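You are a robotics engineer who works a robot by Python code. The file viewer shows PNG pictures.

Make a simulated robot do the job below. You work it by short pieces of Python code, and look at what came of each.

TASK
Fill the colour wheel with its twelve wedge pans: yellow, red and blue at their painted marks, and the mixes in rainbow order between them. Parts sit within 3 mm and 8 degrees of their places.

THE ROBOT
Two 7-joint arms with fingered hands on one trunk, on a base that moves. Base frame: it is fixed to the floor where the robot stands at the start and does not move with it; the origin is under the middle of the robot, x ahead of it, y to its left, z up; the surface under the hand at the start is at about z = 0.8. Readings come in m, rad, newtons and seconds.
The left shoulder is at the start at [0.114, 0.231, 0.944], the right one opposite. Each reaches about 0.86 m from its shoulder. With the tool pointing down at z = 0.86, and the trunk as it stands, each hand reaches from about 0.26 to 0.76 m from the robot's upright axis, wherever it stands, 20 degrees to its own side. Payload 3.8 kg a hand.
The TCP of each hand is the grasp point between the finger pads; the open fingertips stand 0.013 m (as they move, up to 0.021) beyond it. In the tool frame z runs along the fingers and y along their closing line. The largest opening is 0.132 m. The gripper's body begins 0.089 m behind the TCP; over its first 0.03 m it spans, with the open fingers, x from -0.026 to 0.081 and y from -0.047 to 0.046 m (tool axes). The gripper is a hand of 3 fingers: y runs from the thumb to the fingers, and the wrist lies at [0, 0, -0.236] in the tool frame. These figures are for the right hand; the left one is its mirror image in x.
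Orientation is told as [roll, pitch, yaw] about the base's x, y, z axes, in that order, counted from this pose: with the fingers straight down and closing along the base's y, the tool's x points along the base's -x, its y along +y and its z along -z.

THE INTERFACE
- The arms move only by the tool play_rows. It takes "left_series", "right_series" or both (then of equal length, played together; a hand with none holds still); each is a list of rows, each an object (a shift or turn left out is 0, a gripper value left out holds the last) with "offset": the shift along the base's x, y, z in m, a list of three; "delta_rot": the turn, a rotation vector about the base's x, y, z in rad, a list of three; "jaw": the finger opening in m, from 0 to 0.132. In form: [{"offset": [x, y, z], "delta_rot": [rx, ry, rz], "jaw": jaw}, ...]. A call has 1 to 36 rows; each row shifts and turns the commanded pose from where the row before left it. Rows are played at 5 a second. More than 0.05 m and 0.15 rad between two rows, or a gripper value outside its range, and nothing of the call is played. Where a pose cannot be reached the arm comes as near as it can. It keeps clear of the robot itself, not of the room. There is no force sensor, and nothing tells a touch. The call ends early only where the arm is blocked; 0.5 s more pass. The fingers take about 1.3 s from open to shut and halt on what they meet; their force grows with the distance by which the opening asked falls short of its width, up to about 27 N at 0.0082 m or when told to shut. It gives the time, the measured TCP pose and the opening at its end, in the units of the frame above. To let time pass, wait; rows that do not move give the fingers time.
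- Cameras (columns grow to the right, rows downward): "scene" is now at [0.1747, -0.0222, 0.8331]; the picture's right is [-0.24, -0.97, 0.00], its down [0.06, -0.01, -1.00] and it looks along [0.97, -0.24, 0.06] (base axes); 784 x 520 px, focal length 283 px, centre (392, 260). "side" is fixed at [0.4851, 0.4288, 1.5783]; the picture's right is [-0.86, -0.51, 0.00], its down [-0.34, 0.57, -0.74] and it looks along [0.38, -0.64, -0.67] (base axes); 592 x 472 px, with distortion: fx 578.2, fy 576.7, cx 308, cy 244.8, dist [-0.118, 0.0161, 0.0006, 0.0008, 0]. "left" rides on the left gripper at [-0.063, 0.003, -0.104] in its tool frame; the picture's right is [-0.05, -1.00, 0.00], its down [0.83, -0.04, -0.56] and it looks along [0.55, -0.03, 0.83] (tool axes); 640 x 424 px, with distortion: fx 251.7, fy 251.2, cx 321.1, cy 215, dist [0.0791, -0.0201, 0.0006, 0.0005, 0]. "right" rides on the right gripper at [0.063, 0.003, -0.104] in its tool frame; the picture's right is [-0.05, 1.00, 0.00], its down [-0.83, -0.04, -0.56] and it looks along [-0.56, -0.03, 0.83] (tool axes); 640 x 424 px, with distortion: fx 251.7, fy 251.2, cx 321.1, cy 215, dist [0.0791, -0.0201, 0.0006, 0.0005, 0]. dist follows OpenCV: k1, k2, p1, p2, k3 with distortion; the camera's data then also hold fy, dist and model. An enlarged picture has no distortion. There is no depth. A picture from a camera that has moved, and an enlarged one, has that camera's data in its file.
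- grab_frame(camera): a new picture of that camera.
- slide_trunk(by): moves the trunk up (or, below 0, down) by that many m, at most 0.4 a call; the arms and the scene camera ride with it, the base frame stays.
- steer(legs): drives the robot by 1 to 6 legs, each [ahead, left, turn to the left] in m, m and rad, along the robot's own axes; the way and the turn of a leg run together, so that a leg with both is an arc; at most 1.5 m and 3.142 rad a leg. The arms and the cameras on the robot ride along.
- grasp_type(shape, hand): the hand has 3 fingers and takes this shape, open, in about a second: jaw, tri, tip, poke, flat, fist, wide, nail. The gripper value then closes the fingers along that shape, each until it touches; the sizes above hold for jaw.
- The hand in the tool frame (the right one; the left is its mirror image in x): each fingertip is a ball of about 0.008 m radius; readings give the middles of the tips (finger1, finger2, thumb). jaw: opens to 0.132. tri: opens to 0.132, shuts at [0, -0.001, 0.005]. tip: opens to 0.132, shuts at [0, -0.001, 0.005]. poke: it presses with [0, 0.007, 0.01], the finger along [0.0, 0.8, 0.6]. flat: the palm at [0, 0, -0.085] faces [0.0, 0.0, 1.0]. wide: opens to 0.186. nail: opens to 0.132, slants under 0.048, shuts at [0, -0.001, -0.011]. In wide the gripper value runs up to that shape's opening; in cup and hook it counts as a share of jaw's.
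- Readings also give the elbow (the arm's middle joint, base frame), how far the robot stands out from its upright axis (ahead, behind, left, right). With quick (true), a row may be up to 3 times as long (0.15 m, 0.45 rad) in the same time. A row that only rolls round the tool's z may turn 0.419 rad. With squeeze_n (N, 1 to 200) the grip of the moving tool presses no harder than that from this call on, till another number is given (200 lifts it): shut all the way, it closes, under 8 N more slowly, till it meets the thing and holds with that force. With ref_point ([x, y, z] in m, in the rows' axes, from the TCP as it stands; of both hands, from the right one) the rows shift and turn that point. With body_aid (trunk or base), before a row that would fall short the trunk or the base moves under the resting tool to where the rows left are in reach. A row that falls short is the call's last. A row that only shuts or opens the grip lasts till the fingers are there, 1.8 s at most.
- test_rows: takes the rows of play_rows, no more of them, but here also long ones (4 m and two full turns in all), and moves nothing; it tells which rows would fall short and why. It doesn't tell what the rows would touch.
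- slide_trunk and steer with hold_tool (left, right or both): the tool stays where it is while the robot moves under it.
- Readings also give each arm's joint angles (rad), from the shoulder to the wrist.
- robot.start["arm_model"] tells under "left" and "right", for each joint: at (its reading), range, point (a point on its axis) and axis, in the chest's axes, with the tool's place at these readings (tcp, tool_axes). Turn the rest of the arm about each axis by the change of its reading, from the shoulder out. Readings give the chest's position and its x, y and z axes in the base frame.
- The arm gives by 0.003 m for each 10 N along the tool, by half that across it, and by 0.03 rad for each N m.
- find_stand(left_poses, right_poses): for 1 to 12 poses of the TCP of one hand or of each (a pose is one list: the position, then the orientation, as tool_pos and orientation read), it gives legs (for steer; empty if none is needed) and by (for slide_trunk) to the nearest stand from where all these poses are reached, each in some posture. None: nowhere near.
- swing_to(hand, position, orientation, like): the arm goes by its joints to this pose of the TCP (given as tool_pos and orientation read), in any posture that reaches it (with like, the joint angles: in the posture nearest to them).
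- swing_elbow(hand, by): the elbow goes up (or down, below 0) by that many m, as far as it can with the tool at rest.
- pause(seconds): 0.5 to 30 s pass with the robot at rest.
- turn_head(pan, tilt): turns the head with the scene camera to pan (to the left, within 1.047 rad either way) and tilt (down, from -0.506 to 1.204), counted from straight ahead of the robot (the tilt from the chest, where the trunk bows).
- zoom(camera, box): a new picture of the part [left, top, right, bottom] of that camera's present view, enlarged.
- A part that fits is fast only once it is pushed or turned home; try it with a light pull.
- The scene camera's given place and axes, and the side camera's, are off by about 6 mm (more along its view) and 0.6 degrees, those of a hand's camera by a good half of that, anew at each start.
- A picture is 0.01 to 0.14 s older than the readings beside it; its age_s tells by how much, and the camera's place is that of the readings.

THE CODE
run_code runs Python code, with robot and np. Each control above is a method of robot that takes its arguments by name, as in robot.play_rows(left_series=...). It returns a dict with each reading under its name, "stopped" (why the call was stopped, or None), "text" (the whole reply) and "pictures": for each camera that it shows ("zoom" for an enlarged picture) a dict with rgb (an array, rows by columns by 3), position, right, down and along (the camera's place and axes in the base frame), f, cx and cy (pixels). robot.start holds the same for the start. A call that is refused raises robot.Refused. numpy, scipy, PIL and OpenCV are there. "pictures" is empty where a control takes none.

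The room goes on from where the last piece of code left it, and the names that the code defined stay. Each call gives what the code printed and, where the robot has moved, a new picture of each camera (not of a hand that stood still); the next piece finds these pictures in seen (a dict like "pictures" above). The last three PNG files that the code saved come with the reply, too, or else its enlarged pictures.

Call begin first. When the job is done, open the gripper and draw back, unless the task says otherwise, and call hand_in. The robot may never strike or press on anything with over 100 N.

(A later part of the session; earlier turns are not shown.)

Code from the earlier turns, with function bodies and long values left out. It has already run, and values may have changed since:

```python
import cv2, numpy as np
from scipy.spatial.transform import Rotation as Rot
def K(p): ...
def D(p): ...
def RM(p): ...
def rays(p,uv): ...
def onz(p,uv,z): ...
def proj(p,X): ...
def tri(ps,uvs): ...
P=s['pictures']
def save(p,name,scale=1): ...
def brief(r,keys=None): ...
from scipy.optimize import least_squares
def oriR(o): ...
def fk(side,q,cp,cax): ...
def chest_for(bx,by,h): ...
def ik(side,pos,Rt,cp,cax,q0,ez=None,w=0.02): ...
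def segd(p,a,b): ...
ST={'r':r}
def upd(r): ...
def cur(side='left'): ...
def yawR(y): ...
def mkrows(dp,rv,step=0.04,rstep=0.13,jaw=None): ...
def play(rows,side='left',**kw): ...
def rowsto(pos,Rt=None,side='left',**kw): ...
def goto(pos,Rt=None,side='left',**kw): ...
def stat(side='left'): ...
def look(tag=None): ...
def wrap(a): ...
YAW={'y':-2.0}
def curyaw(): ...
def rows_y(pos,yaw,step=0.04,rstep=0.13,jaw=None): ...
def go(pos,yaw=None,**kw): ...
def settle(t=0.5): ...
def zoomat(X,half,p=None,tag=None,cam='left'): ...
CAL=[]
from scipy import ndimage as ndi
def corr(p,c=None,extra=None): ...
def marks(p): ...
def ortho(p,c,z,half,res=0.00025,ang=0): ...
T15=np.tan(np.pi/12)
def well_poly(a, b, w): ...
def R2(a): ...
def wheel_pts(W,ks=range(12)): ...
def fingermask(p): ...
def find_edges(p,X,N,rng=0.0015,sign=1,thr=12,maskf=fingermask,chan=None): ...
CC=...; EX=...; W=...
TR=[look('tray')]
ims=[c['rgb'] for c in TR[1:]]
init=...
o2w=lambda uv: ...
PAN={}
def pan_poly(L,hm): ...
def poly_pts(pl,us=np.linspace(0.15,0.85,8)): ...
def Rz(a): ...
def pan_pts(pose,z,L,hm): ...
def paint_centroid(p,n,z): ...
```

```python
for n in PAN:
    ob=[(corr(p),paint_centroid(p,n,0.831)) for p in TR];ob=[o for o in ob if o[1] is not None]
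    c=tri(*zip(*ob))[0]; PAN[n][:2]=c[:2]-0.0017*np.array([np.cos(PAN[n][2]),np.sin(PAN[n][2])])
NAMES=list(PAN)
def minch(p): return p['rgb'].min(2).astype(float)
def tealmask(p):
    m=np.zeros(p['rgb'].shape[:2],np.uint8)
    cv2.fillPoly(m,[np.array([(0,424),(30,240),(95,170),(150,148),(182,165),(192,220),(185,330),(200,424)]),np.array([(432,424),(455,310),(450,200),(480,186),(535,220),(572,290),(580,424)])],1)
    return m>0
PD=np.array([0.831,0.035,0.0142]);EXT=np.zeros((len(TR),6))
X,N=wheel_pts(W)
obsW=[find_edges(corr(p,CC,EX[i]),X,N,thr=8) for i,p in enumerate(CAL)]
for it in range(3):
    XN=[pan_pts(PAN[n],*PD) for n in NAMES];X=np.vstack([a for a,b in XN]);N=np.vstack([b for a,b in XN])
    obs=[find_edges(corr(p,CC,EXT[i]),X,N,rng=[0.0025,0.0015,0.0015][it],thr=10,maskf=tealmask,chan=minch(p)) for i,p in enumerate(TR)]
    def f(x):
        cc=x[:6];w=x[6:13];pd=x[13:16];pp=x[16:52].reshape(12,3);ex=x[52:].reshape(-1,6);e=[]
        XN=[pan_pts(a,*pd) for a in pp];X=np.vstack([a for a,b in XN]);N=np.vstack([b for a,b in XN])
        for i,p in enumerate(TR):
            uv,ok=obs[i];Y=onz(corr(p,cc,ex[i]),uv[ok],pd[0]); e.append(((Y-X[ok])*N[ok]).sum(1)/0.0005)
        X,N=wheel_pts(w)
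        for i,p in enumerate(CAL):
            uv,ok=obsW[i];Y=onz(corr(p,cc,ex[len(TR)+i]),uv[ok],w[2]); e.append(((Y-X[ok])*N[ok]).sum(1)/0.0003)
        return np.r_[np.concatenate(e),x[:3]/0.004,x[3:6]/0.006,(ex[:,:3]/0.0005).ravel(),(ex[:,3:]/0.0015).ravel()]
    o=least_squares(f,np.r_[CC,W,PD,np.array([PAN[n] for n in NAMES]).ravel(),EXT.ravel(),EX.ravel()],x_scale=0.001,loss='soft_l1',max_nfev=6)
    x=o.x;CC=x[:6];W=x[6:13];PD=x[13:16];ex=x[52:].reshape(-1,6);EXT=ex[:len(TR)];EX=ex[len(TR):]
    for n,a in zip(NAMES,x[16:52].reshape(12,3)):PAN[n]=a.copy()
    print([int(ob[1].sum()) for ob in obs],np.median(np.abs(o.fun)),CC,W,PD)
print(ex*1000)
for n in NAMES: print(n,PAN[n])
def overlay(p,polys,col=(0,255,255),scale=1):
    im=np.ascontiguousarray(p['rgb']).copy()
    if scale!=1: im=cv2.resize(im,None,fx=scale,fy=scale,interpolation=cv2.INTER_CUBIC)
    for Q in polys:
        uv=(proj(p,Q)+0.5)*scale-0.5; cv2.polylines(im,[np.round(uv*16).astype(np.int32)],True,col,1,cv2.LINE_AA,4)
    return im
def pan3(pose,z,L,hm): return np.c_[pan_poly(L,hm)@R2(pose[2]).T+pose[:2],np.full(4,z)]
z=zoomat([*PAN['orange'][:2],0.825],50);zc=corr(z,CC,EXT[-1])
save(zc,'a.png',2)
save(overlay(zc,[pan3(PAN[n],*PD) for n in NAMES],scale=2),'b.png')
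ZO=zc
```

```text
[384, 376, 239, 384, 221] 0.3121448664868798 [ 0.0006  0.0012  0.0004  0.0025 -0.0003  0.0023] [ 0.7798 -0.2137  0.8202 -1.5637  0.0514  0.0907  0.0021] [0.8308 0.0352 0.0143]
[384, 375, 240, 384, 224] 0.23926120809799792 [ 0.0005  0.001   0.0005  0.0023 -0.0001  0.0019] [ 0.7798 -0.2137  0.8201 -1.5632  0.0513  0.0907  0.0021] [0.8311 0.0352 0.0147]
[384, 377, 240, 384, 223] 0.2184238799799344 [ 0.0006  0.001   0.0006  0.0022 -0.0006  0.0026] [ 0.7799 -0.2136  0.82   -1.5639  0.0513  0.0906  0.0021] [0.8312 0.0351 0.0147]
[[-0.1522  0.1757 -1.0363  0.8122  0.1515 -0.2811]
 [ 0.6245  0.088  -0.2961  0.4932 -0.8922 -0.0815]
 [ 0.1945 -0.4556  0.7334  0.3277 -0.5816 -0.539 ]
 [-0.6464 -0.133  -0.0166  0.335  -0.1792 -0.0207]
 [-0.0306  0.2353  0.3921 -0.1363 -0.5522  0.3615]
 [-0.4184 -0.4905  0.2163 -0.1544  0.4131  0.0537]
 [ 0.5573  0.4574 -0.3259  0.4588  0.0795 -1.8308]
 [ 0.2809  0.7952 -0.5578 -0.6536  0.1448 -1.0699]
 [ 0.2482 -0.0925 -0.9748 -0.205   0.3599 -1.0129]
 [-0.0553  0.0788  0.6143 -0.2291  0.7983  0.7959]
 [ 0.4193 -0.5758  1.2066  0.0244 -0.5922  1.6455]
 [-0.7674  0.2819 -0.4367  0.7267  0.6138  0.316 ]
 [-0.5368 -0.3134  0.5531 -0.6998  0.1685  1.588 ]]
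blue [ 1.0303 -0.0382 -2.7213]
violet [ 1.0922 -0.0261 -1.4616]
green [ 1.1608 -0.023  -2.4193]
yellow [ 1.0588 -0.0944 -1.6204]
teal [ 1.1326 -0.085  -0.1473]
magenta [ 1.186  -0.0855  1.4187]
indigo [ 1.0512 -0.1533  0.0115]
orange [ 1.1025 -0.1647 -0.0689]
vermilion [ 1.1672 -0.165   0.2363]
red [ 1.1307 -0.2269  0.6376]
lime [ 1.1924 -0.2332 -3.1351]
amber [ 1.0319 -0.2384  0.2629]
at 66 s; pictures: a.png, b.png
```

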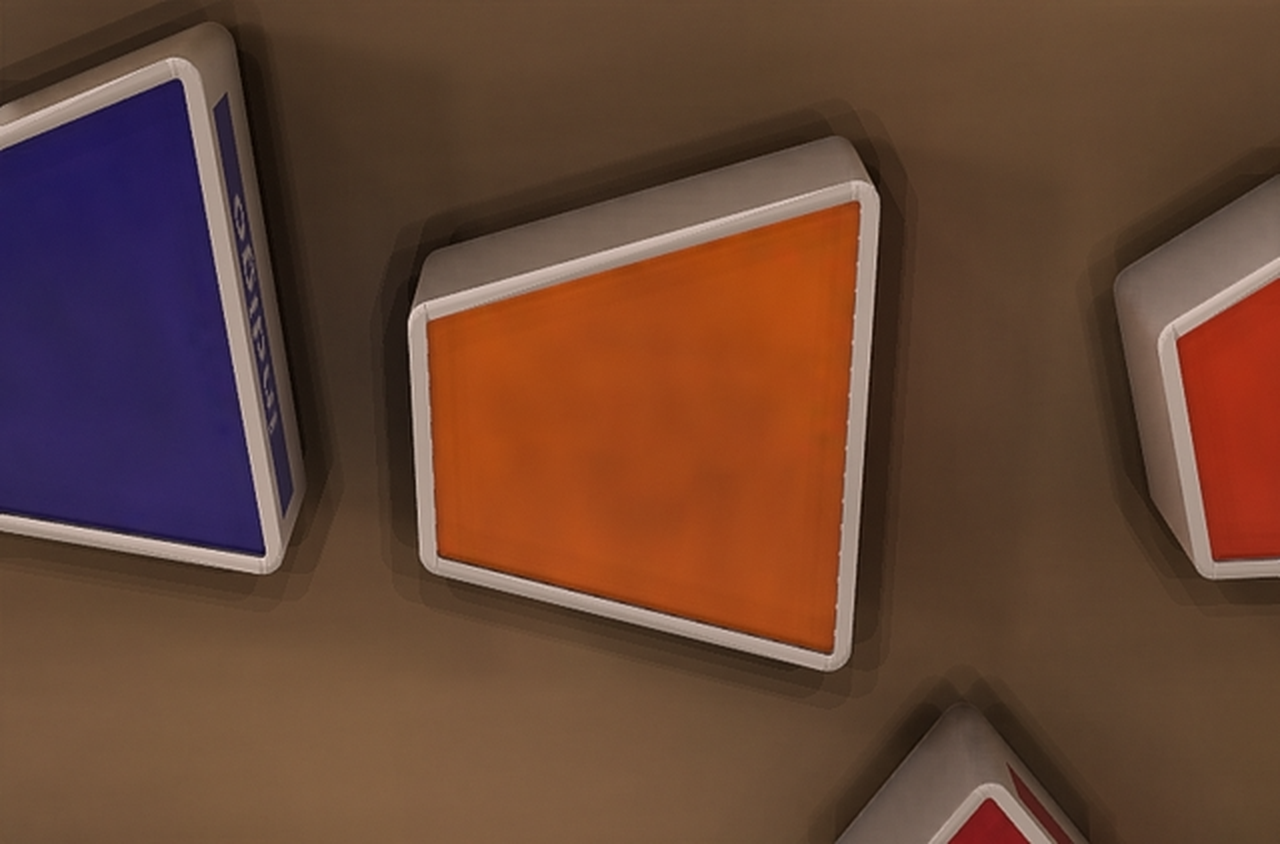

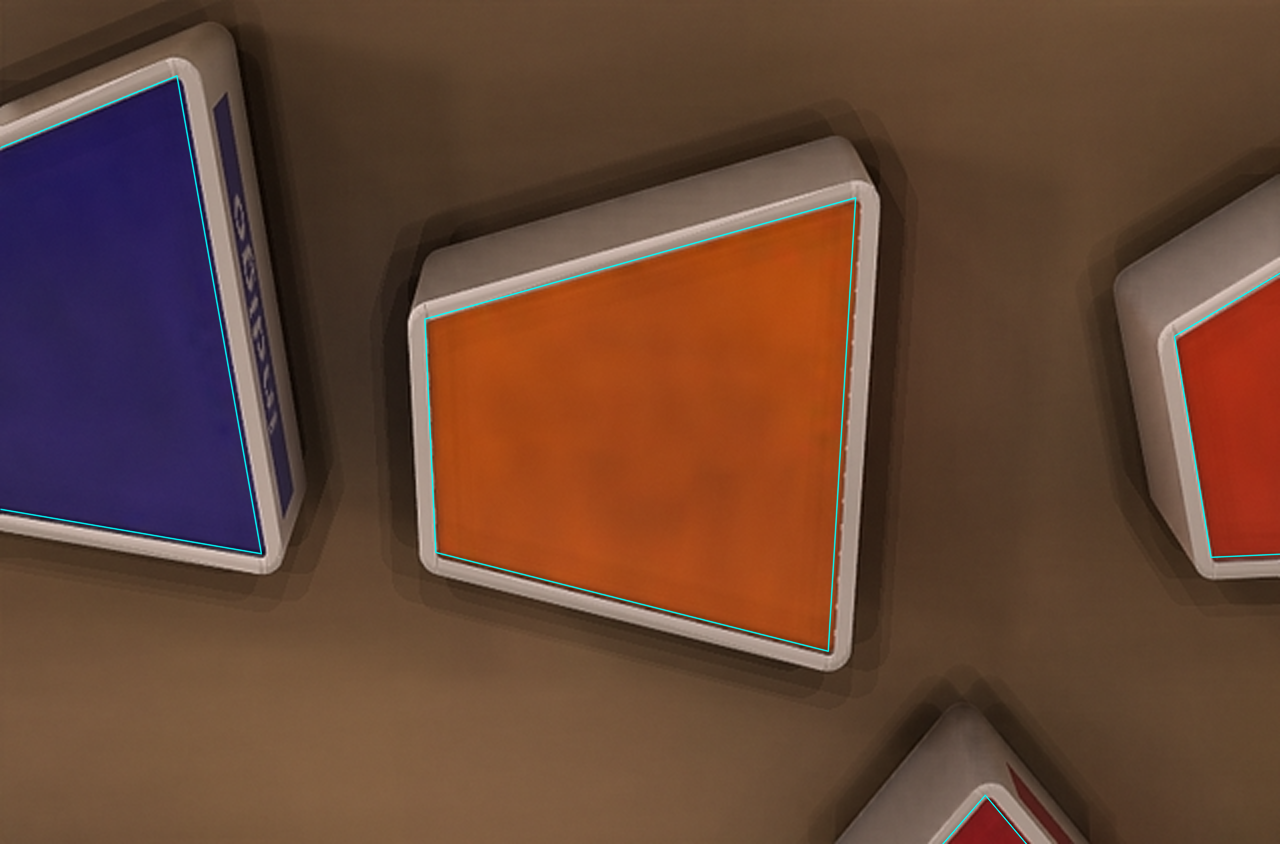

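```python
c=lambda p,i:corr(p,CC,EXT[i])
print('tray corners')
print(tri([c(TR[0],0),c(TR[4],4)],[(432,63.5),(232.5,250.5)]))
print(tri([c(TR[0],0),c(TR[4],4)],[(166.5,44.5),(444,240.5)]))
def pan_wire(pose,zt,zb,L=0.038,hm=0.0161,sh=0):
    A=pan3(pose,zt,L,hm);B=pan3(pose,zb,L-2*sh,hm-sh)
    return [A,B]+[np.array([A[i],B[i]]) for i in range(4)]
zs=zoomat([*PAN['red'][:2],0.82],36);zs=corr(zs,CC,EXT[-1])
save(overlay(zs,sum([pan_wire(PAN[n],0.8315,0.808) for n in NAMES],[]),scale=2),'a.png')
q=corr(CAL[7],CC,EX[7])
def well3(k,z,W_=None,sh=0):
    w=W if W_ is None else W_
    return np.c_[well_poly(w[4]+sh,w[5]-sh,w[6]+sh)@R2(w[3]+k*np.pi/6).T+w[:2],np.full(4,z)]
im=overlay(q,[well3(k,W[2]) for k in range(12)]+[well3(k,0.806) for k in range(0,12,2)],scale=4)
save(im[:1250,600:2050],'b.png')
zz=robot.zoom(camera='scene',box=[0,290,190,415])['pictures']['zoom'];save(zz,'c.png',1.5)
```

```text
tray corners
(array([ 0.9965, -0.2816,  0.8092]), [0.0006, 0.0006])
(array([ 1.2149, -0.2823,  0.8104]), [0.0013, 0.0013])
at 66 s; pictures: a.png, b.png, c.png
```

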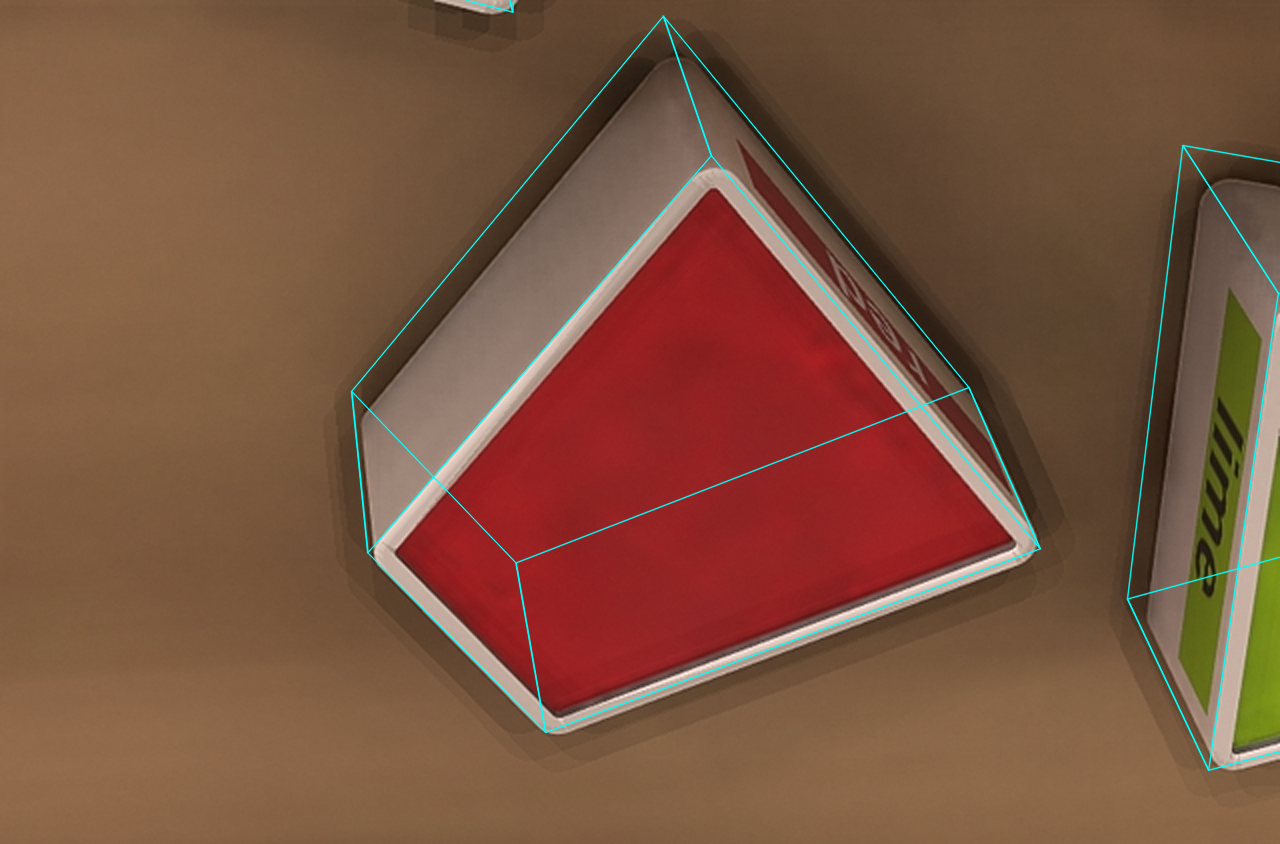

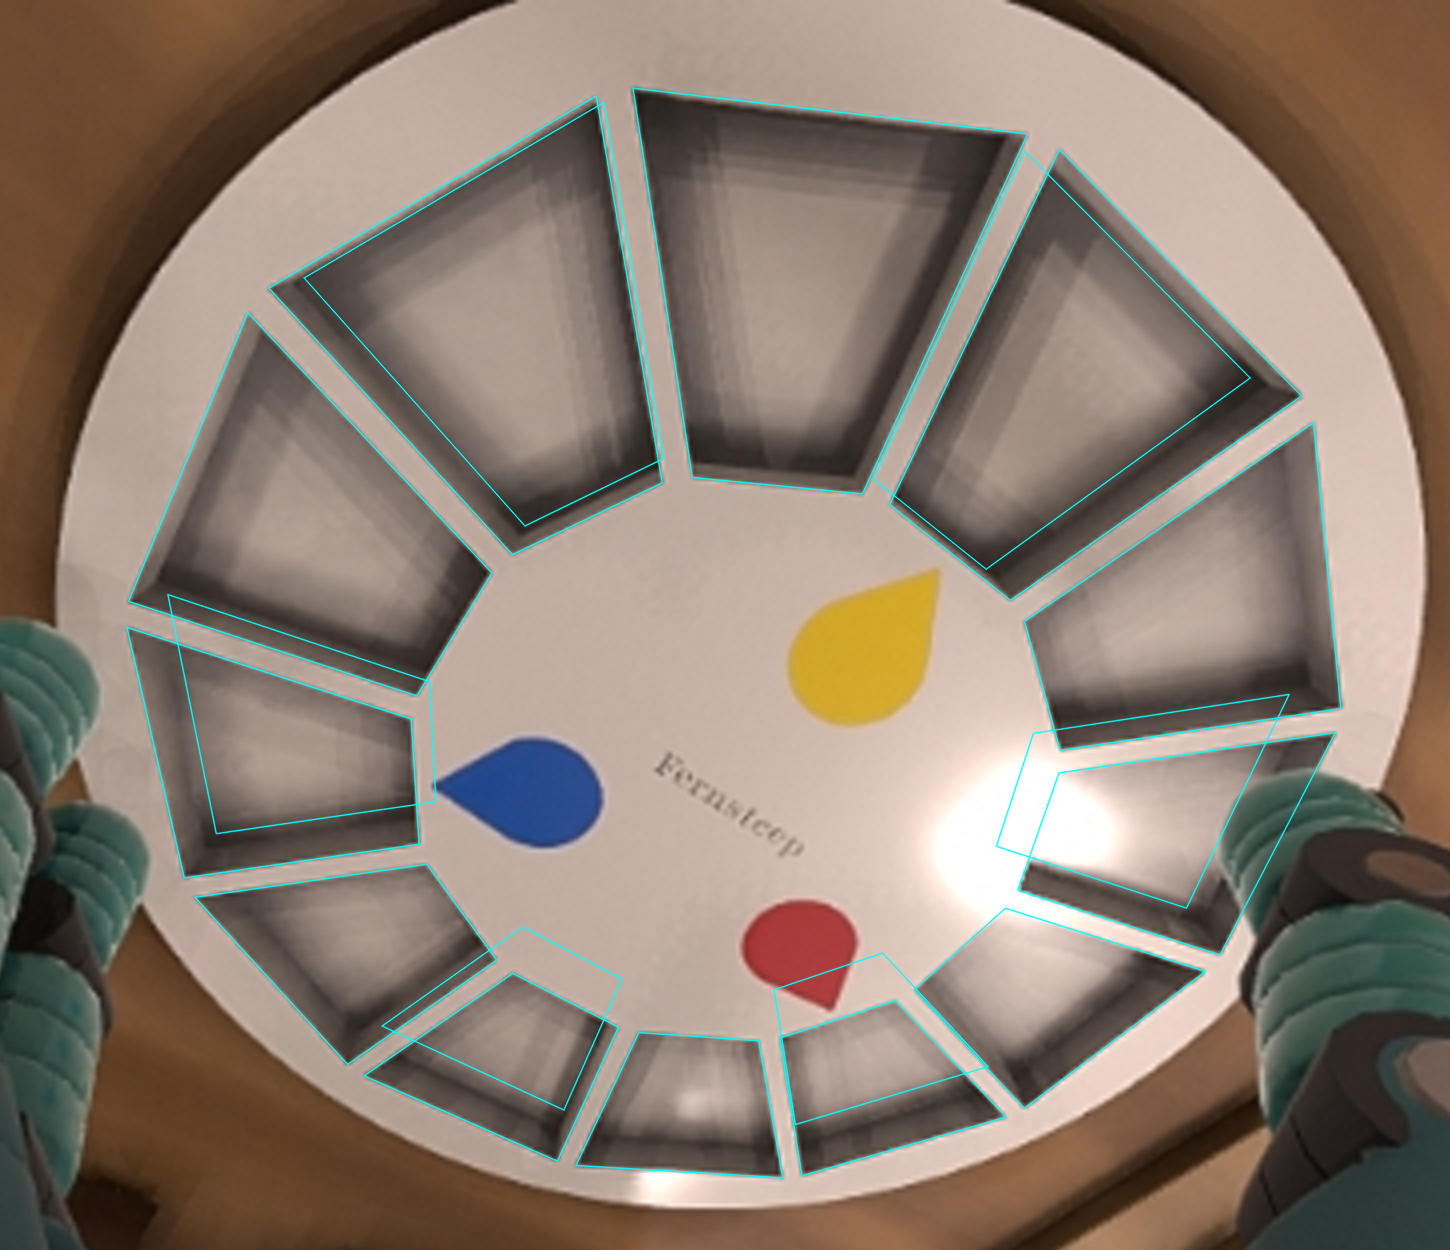

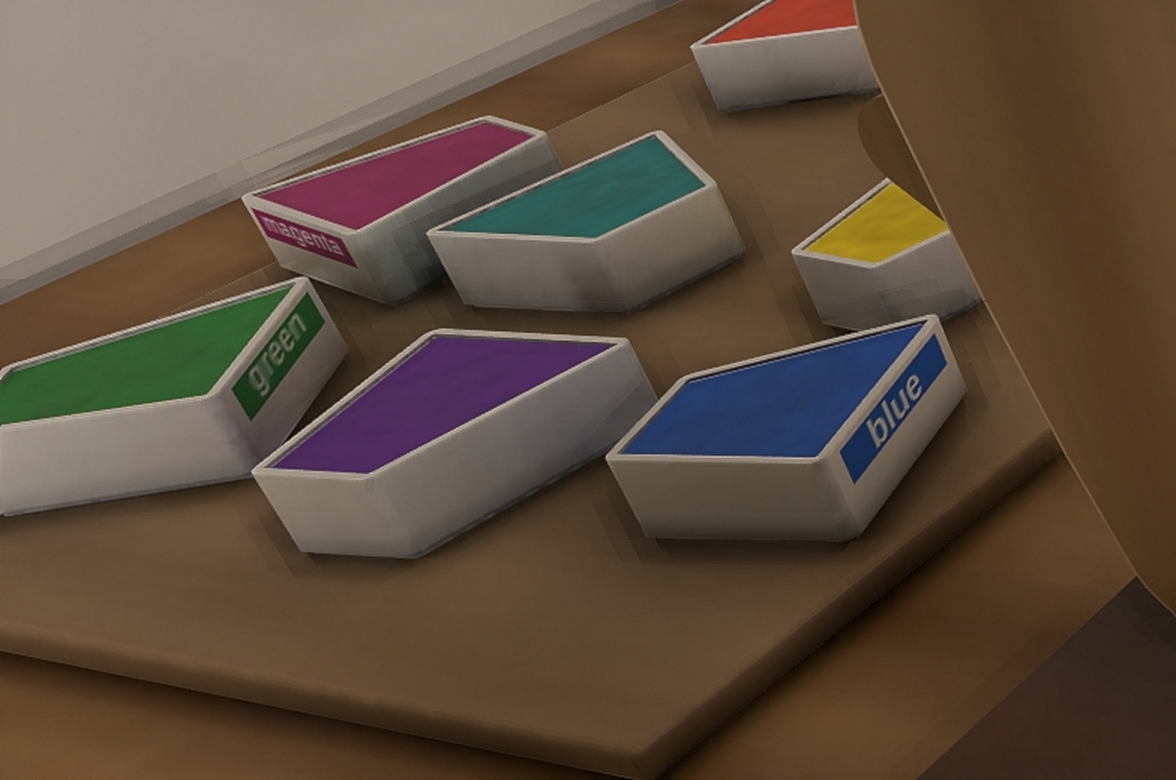

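```python
ORDER=['yellow','lime','green','teal','blue','indigo','violet','magenta','red','vermilion','orange','amber']
KOF={n:i for i,n in enumerate(ORDER)}
def outer(pose): return pan_poly(0.038,0.0162)@R2(pose[2]).T+pose[:2]
def pdist(pt,Q): return -cv2.pointPolygonTest((Q*1000).astype(np.float32),tuple(float(a) for a in pt*1000),True)/1000
def clear(n,rest,m=0.003):
    c=PAN[n];tips=np.array([[0.027+m,0.012],[0.027+m,-0.012],[-0.027-m,0]])@R2(c[2]).T+c[:2]
    d=[(min(pdist(t,outer(PAN[o])) for t in tips)-0.008,o) for o in rest if o!=n]
    return min(d) if d else (1,None)
rest=list(NAMES)
for n in rest: print(n,np.round(clear(n,rest)[0],4),clear(n,rest)[1],'yaw',round(wrap(PAN[n][2]-np.pi/2),2),'->',round(wrap(W[3]+KOF[n]*np.pi/6-np.pi/2),2))
while rest:
    n=max(rest,key=lambda n:clear(n,rest)[0]);print('take',n,clear(n,rest));rest.remove(n)
def bearing(p,uv): d=rays(p,uv)[0];return p['position'][:2],d[:2]/np.linalg.norm(d[:2])
def isect(L):
    A=np.zeros((2,2));b=np.zeros(2)
    for o_,d in L: M=np.eye(2)-np.outer(d,d);A+=M;b+=M@o_
    return np.linalg.solve(A,b)
print(isect([bearing(P['scene'],(424,150)),bearing(P['side'],(186,85)),bearing(corr(TR[4]),(457,400))]),isect([bearing(P['scene'],(424,150)),bearing(P['side'],(186,85))]))
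print(onz(corr(TR[0]),[(78,0),(170,250)],0.802),onz(corr(TR[4]),[(605,0),(513,205)],0.802))
save(TR[4],'a.png',2)
```

```text
blue 0.0105 violet yaw 1.99 -> -1.04
violet 0.0104 teal yaw -3.03 -> 0.01
green 0.0078 teal yaw 2.29 -> -2.09
yellow -0.0011 indigo yaw 3.09 -> -3.13
teal -0.0027 magenta yaw -1.72 -> -1.56
magenta 0.0085 green yaw -0.15 -> 0.53
indigo -0.0059 orange yaw -1.56 -> -0.52
orange -0.0057 indigo yaw -1.64 -> 2.1
vermilion 0.009 orange yaw -1.33 -> 1.58
red 0.0034 lime yaw -0.93 -> 1.05
lime 0.0017 red yaw 1.58 -> -2.61
amber 0.0384 indigo yaw -1.31 -> 2.62
take amber (0.038379118464146524, 'indigo')
take blue (0.010499787123597427, 'violet')
take violet (0.010439829941802464, 'teal')
take vermilion (0.008966535668419436, 'orange')
take magenta (0.008472123985947575, 'green')
take teal (0.01824009893997841, 'green')
take green (0.06493081324414199, 'yellow')
take red (0.00337500296198792, 'lime')
take lime (0.046459880065064435, 'orange')
take yellow (-0.0011385913999206083, 'indigo')
take orange (-0.0057059255416828155, 'indigo')
take indigo (1, None)
[ 1.2269 -0.3927] [ 1.3182 -0.4437]
[[ 1.2754 -0.3054  0.802 ]
 [ 1.2794 -0.0529  0.802 ]] [[ 1.2777 -0.1021  0.802 ]
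 [ 1.2752 -0.2496  0.802 ]]
at 66 s; pictures: a.png
```

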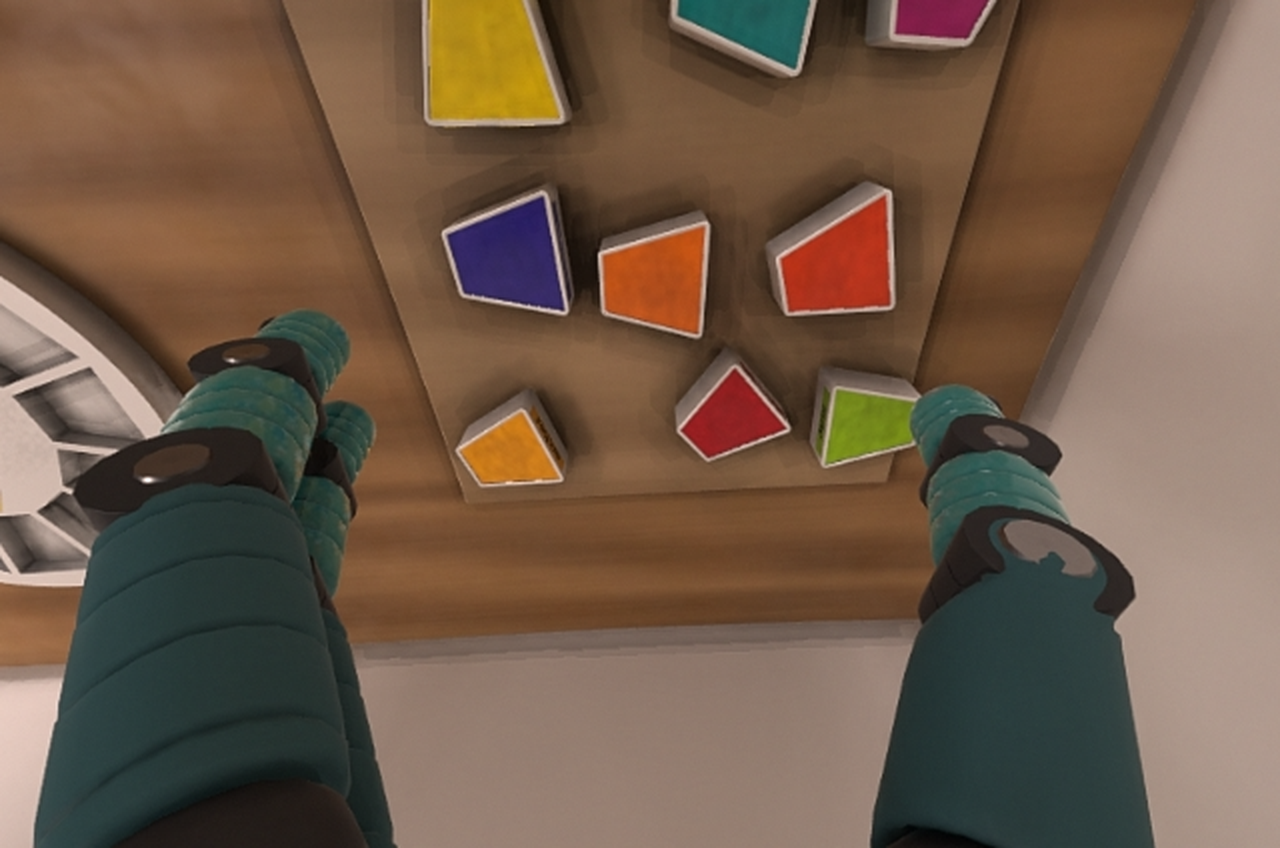

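```python
# camera in tool frame (mean over the views)
Rs=[];ts=[]
for p in CAL+TR:
    q=corr(p);Rs.append(p['R'].T@RM(q));ts.append(p['R'].T@(q['position']-p['tcp']))
RCT=Rot.from_matrix(np.array(Rs)).mean().as_matrix();TCT=np.mean(ts,0);print(TCT,np.std(ts,0),RCT)
CMD={'p':cur()[0].copy(),'y':curyaw()}
def mv(pos=None,yaw=None,step=0.04,rstep=0.13,jaw=None,pre=None,**kw):
    pos=CMD['p'] if pos is None else np.array(pos,float); yaw=CMD['y'] if yaw is None else yaw
    dp=pos-CMD['p'];dy=yaw-CMD['y']
    rows=mkrows(dp,np.array([0,0,dy]),step,rstep,jaw)
    r=play(rows,**kw);CMD['p']=pos.copy();CMD['y']=yaw;YAW['y']=yaw
    e=cur()[0]-pos
    if r['stopped'] or np.linalg.norm(e)>0.006 or abs(curyaw()-yaw)>0.04:
        stat();raise RuntimeError('off target %s %s'%(e,r['text']))
    return r
def jaw(w,**kw): return upd(robot.play_rows(left_series=[{'jaw':float(w)}],**kw))
def err(): return 'err mm %s tilt %s dyaw %.4f'%(((cur()[0]-CMD['p'])*1000).round(1),ST['r']['left_orientation'][:2],curyaw()-CMD['y'])
n='amber';c=PAN[n]
mv([1.08,-0.2,0.91],c[2]-np.pi/2,jaw=0.046);print(err())
mv([c[0],c[1],0.865]);settle();print(err());stat();print(ST['r']['left_fingertips'])
p=look(n);z=zoomat([*c[:2],0.84],75,p);save(z,'a.png',2)
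```

```text
[-0.0624  0.0024 -0.103 ] [0.0007 0.0008 0.0009] [[-0.0493  0.8317  0.553 ]
 [-0.9988 -0.0405 -0.0281]
 [-0.001  -0.5537  0.8327]]
err mm [ 3.2 -0.9 -1.2] tilt [0.003, 0.003] dyaw -0.0011
err mm [ 2.7  0.1 -2. ] tilt [0.004, 0.003] dyaw 0.0019
t 72.1 tcp [1.0346, -0.2383, 0.863] ori [0.004, 0.003, -1.306] w 0.0448 q [1.098, 1.628, -1.337, 1.487, -1.372, 1.148, -0.796] el [1.1403, 0.0133, 1.2168] hat 0.247 chest z 1.1776
[[-0.0119, 0.0305, 0.0047], [0.0121, 0.0296, 0.0044], [-0.0001, -0.0322, 0.0033]]
at 72 s; pictures: scene, left, side, a.png
```

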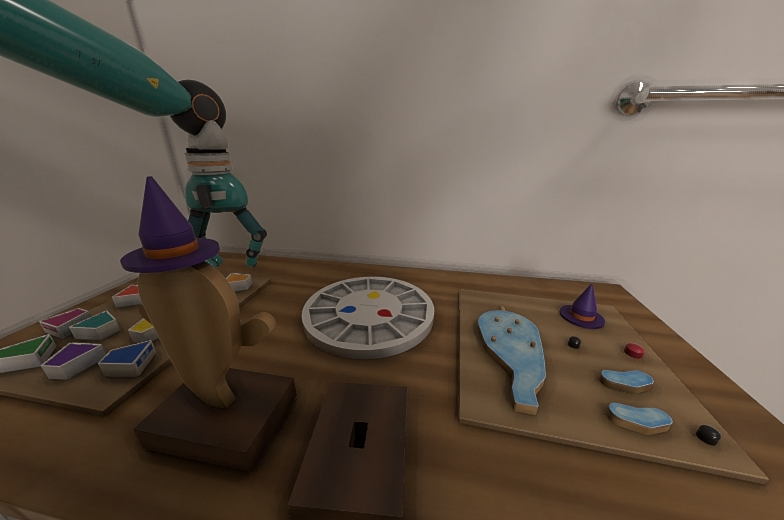

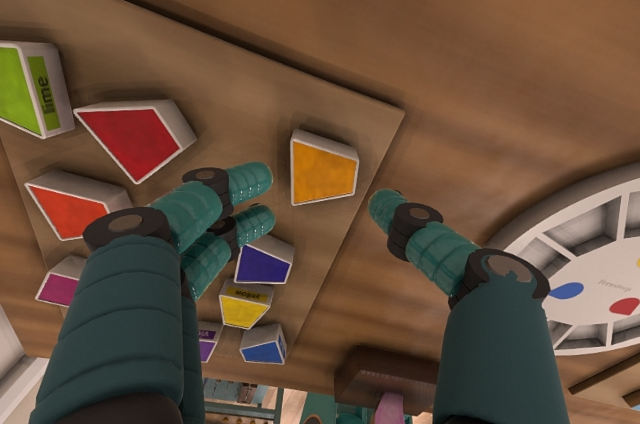

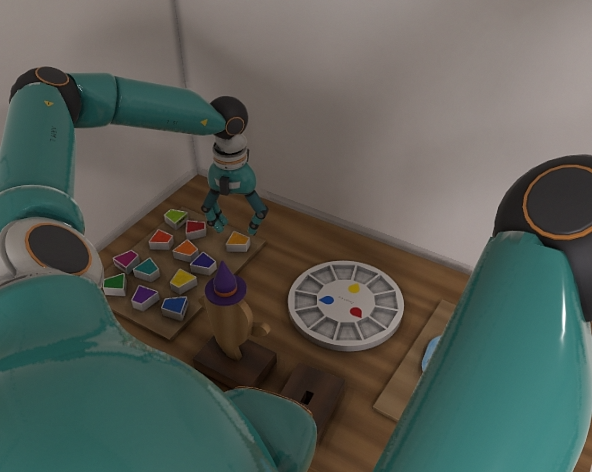

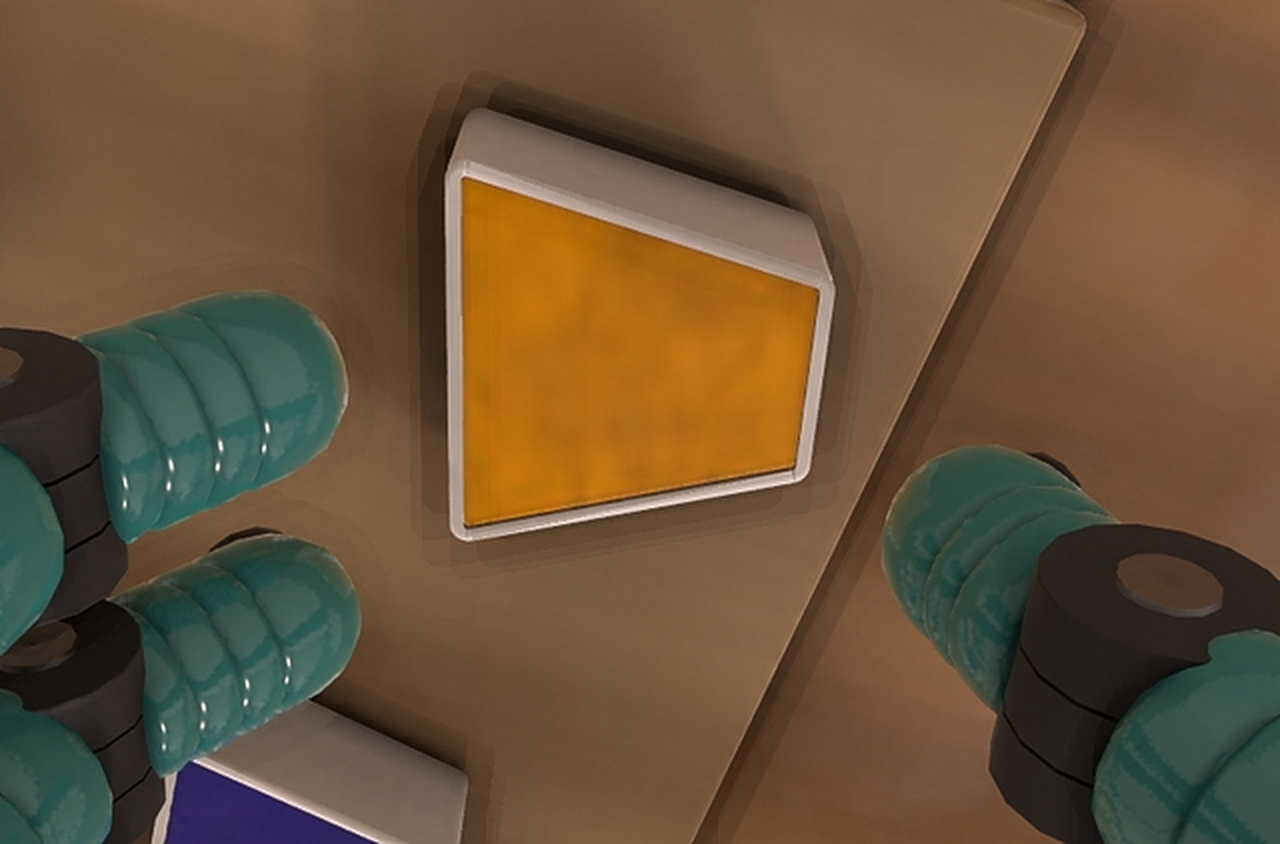

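```python
def fingerteal(p):
    hsv=cv2.cvtColor(p['rgb'],cv2.COLOR_RGB2HSV)
    return (hsv[...,0]>70)&(hsv[...,0]<100)&(hsv[...,1]>60)
def paint_chan(q,pose,z):
    X=np.c_[np.random.RandomState(0).uniform(-0.007,0.007,(60,2))+pose[:2],np.full(60,z)]
    uv=proj(q,X).round().astype(int);H,Wd=q['rgb'].shape[:2]
    im=q['rgb'].astype(float);ch=im/(im.sum(2,keepdims=True)+10)
    ref=np.median(ch[uv[:,1].clip(0,H-1),uv[:,0].clip(0,Wd-1)],0)
    g=ref-ref.mean(); 
    t=((ch-ch.mean(2,keepdims=True))@g)/(g@g)
    return -np.clip(t,0,1.0)*150
PZ=np.array([0.0352,0.0147])
def fit_pan(q,pose,z,freez=True,dims=False,rngs=(0.003,0.001,0.0006),tilt=False):
    x=np.r_[pose,z,PZ,0,0]; free=[0,1,2]+([3] if freez else [])+([4,5] if dims else [])+([6,7] if tilt else [])
    us=np.linspace(0.1,0.9,16)
    def model(x):
        X,N=poly_pts(pan_poly(x[4],x[5]),us);R=Rz(x[2])@Rot.from_rotvec([x[6],x[7],0]).as_matrix();return X@R.T+[x[0],x[1],x[3]],N@R.T,R[:,2]
    ch=minch(q)
    pc=paint_chan(q,pose,z)
    for it,rng in enumerate(rngs):
        X,N,_=model(x);uv,ok=find_edges(q,X,N,rng=rng,thr=3,maskf=None,chan=pc)
        d=rays(q,uv[ok]);o_=q['position']
        def f(v):
            y=x.copy();y[free]=v;X,N,nz=model(y)
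            Y=o_+d*(((X[ok]-o_)@nz)/(d@nz))[:,None]
            return ((Y-X[ok])*N[ok]).sum(1)/0.0001
        o=least_squares(f,x[free],x_scale=0.001,loss='cauchy' if it else 'soft_l1');x[free]=o.x
    return x,int(ok.sum()),float(np.median(np.abs(o.fun))*0.1)
q=corr(z)
print(fit_pan(q,PAN[n],0.8312,freez=False,dims=True));print(fit_pan(q,PAN[n],0.8312),PAN[n])
print(fit_pan(ZO,PAN['orange'],0.8312,freez=False,dims=True),PAN['orange'])
print(fit_pan(zs,PAN['red'],0.8312,freez=False,dims=True),PAN['red'])
print(fit_pan(q,PAN[n],0.8312,tilt=True))
# finger geometry in tool frame
tp=dict(p);tp['position']=TCT;tp['right'],tp['down'],tp['along']=RCT.T
def onx(uv,x0):
    d=rays(tp,uv);return TCT+d*((x0-TCT[0])/d[:,0])[:,None]
print('tips',onx([(255,178)],-0.012),onx([(259,218)],0.012),onx([(384,206)],0))
print('knuckles',onx([(204,175),(126,221)],-0.021),onx([(420,214),(510,267)],-0.009))
print(proj(tp,ST['r']['left_fingertips']))
```

```text
(array([ 1.0324, -0.2386,  0.2625,  0.8312,  0.0354,  0.0148,  0.    ,  0.    ]), 64, 0.020318685633966528)
(array([ 1.0325, -0.239 ,  0.2625,  0.832 ,  0.0352,  0.0147,  0.    ,  0.    ]), 64, 0.03615821226190073) [ 1.0319 -0.2384  0.2629]
(array([ 1.1028, -0.165 , -0.0677,  0.8312,  0.0354,  0.0149,  0.    ,  0.    ]), 64, 0.016486898121257466) [ 1.1025 -0.1647 -0.0689]
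(array([ 1.131 , -0.2271,  0.6386,  0.8312,  0.0355,  0.0146,  0.    ,  0.    ]), 64, 0.007894826361183693) [ 1.1307 -0.2269  0.6376]
(array([ 1.0325, -0.2389,  0.2639,  0.8318,  0.0352,  0.0147,  0.0119,  0.005 ]), 64, 0.023946143269936257)
tips [[-0.012   0.0294  0.0008]] [[0.012  0.0304 0.004 ]] [[ 0.     -0.0312  0.0011]]
knuckles [[-0.021   0.0429 -0.0174]
 [-0.021   0.0512 -0.0471]] [[-0.009  -0.0395 -0.0189]
 [-0.009  -0.0569 -0.0465]]
[[254.5248 174.4263]
 [260.8137 217.7601]
 [385.1085 203.5652]]
at 72 s; pictures: none, as the robot has not moved
```

```python
PZ=np.array([0.03545,0.0148])
def rel(dp=(0,0,0),dy=0,**kw):
    dp=np.array(dp,float); r=play(mkrows(dp,np.array([0,0,dy]),kw.pop('step',0.04),0.13,kw.pop('jaw',None)),**kw)
    CMD['p']=CMD['p']+dp;CMD['y']+=dy;YAW['y']=CMD['y']
    if r['stopped']: stat();raise RuntimeError(r['text'])
    return r
def see_pan(pose,ztop,half=62,**kw):
    p=look();z=zoomat([*pose[:2],ztop],half,p);q=corr(z)
    x,nk,res=fit_pan(q,np.array(pose[:3]),ztop,**kw)
    return x,nk,res,q
def align_pick(n,depth=0.0015,lat=0.0,lon=0.0,zt=0.8312):
    x,nk,res,q=see_pan(PAN[n],zt)
    assert nk>40 and res<0.1,(nk,res)
    PAN[n]=x[:3].copy()
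    t,Rt=cur();yw=x[2]-np.pi/2;Ry=yawR(yw)
    tgt=np.array([x[0],x[1],x[3]-depth])+(0.001+lon)*Ry[:,1]+lat*Ry[:,0]
    d=tgt-t;dy=wrap(yw-curyaw())
    print(' pan',x[:4],nk,round(res,3),'move',(d*1000).round(1),round(dy,4))
    return d,dy,q
def inhand(guess=None,half=62):
    t,Rt=cur();g=np.array([0,-0.001,-0.0015]) if guess is None else guess
    c=t+Rt@g
    x,nk,res,q=see_pan([c[0],c[1],curyaw()+np.pi/2],c[2],half)
    loc=Rt.T@(np.array([x[0],x[1],x[3]])-t);dy=wrap(x[2]-np.pi/2-curyaw())
    print(' in hand mm',(loc*1000).round(2),'dyaw',round(dy,4),nk,round(res,3),'w',ST['r']['left_grip_width'])
    return loc,dy,x,q
d,dy,q=align_pick(n)
rel([d[0],d[1],d[2]+0.016],dy);settle()
d,dy,q=align_pick(n)
rel(d,dy,step=0.01);settle();print(err());inhand()
jaw(0.0,squeeze_n=10);settle();print(ST['r']['left_fingertips']);loc,dy,x,q=inhand();save(q,'a.png',1.5)
rel([0,0,0.04],step=0.01);settle();loc,dy,x,q=inhand(loc);save(q,'b.png',1.5)
```

```text
pan [ 1.0324 -0.2386  0.2622  0.8311] 64 0.029 move [ -1.2  -0.  -33.4] -0.0026
 pan [ 1.032  -0.2389  0.2613  0.8314] 64 0.018 move [ -0.2   0.7 -15.9] -0.0025
err mm [ 3.   0.2 -1.8] tilt [0.002, 0.002] dyaw 0.0060
 in hand mm [-2.   -1.3  -0.98] dyaw -0.0033 64 0.025 w 0.0448
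[[-0.0113, 0.0256, 0.0052], [0.0118, 0.0253, 0.0047], [0.0001, -0.026, 0.0035]]
 in hand mm [-1.96 -1.1  -1.61] dyaw -0.0042 62 0.03 w 0.0355
 in hand mm [-0.57 -1.7  -1.6 ] dyaw -0.0046 62 0.021 w 0.0355
at 78 s; pictures: scene, left, side, a.png, b.png
```

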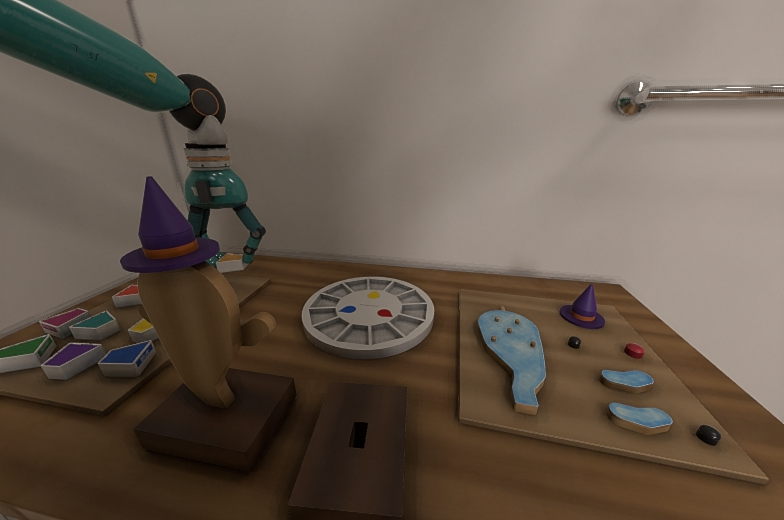

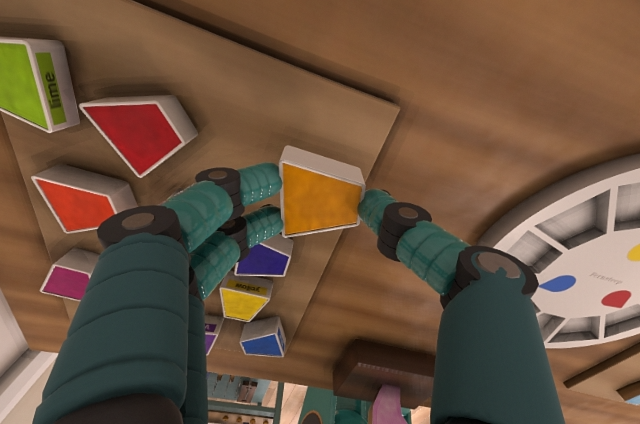

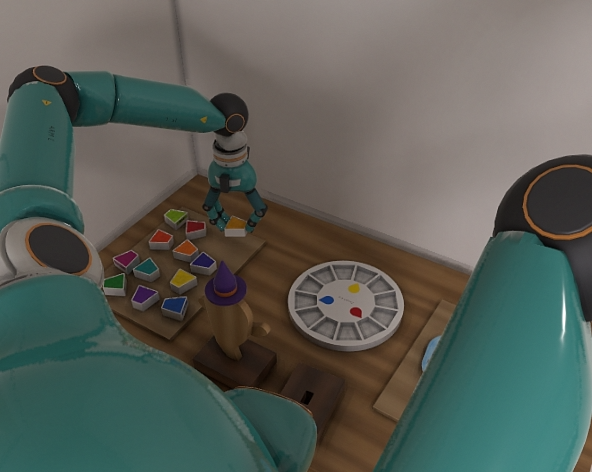

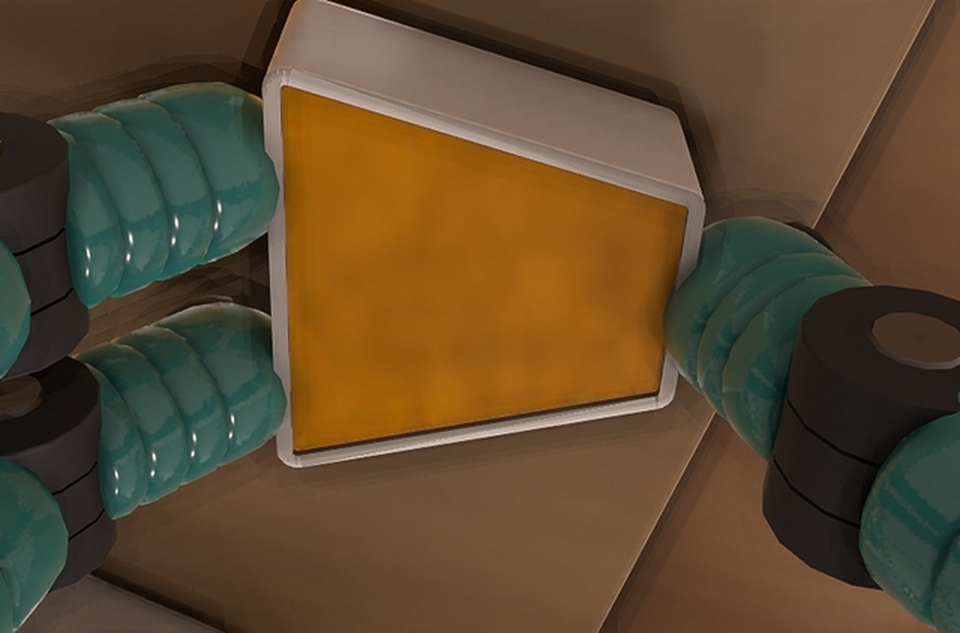

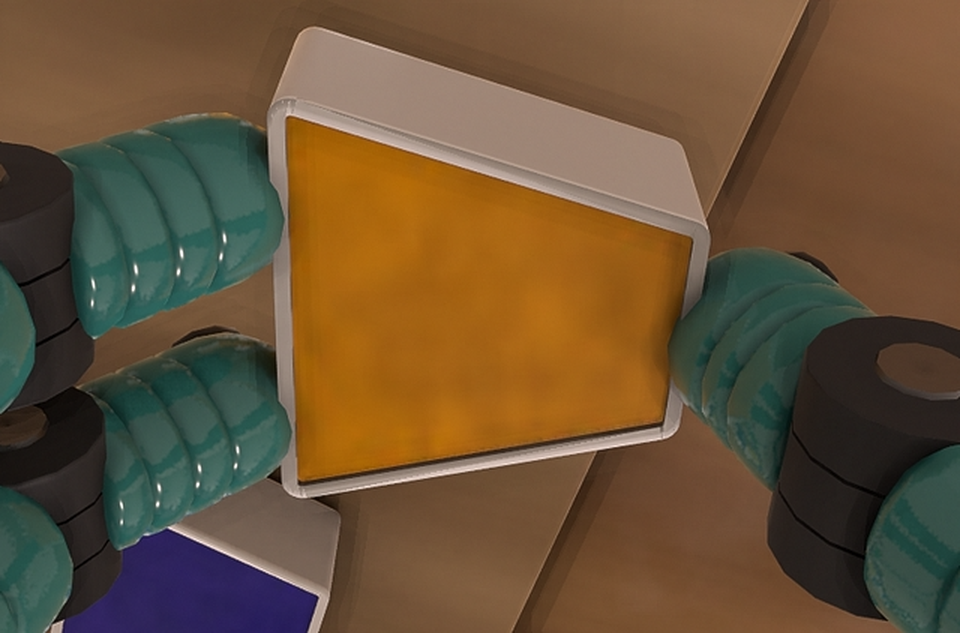

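```python
p=look();t,Rt=cur();cpos=t+Rt@np.array([-0.001,-0.0015,-0.0015])
zA=zoomat(cpos,62,p);zB=zoomat(cpos,100,p)
for sh in (0,-0.5):
    print('shift',sh)
    for a in (p,zA,zB):
        a=dict(a);a['cx']+=sh;a['cy']+=sh
        x,nk,res=fit_pan(corr(a),np.array([cpos[0],cpos[1],curyaw()+np.pi/2]),cpos[2],rngs=(0.003,0.0015,0.0012));print((x[:4]*1000).round(2),nk,round(res,3),a['f'],a['position'])
HOLDPIC=p
```

```text
shift 0
[1032.15 -238.12  258.55  871.44] 64 0.053 251.7 [ 1.0519 -0.2975  0.9728]
[1032.2  -238.19  258.83  871.37] 64 0.028 859.9 [ 1.0519 -0.2975  0.9728]
[1032.19 -238.22  259.11  871.47] 64 0.043 536.9 [ 1.0519 -0.2975  0.9728]
shift -0.5
[1031.87 -238.05  259.06  871.65] 64 0.056 251.7 [ 1.0519 -0.2975  0.9728]
[1032.12 -238.17  258.97  871.43] 64 0.026 859.9 [ 1.0519 -0.2975  0.9728]
[1032.05 -238.19  259.38  871.57] 64 0.045 536.9 [ 1.0519 -0.2975  0.9728]
at 78 s; pictures: 106_zoom.png, 107_zoom.png
```

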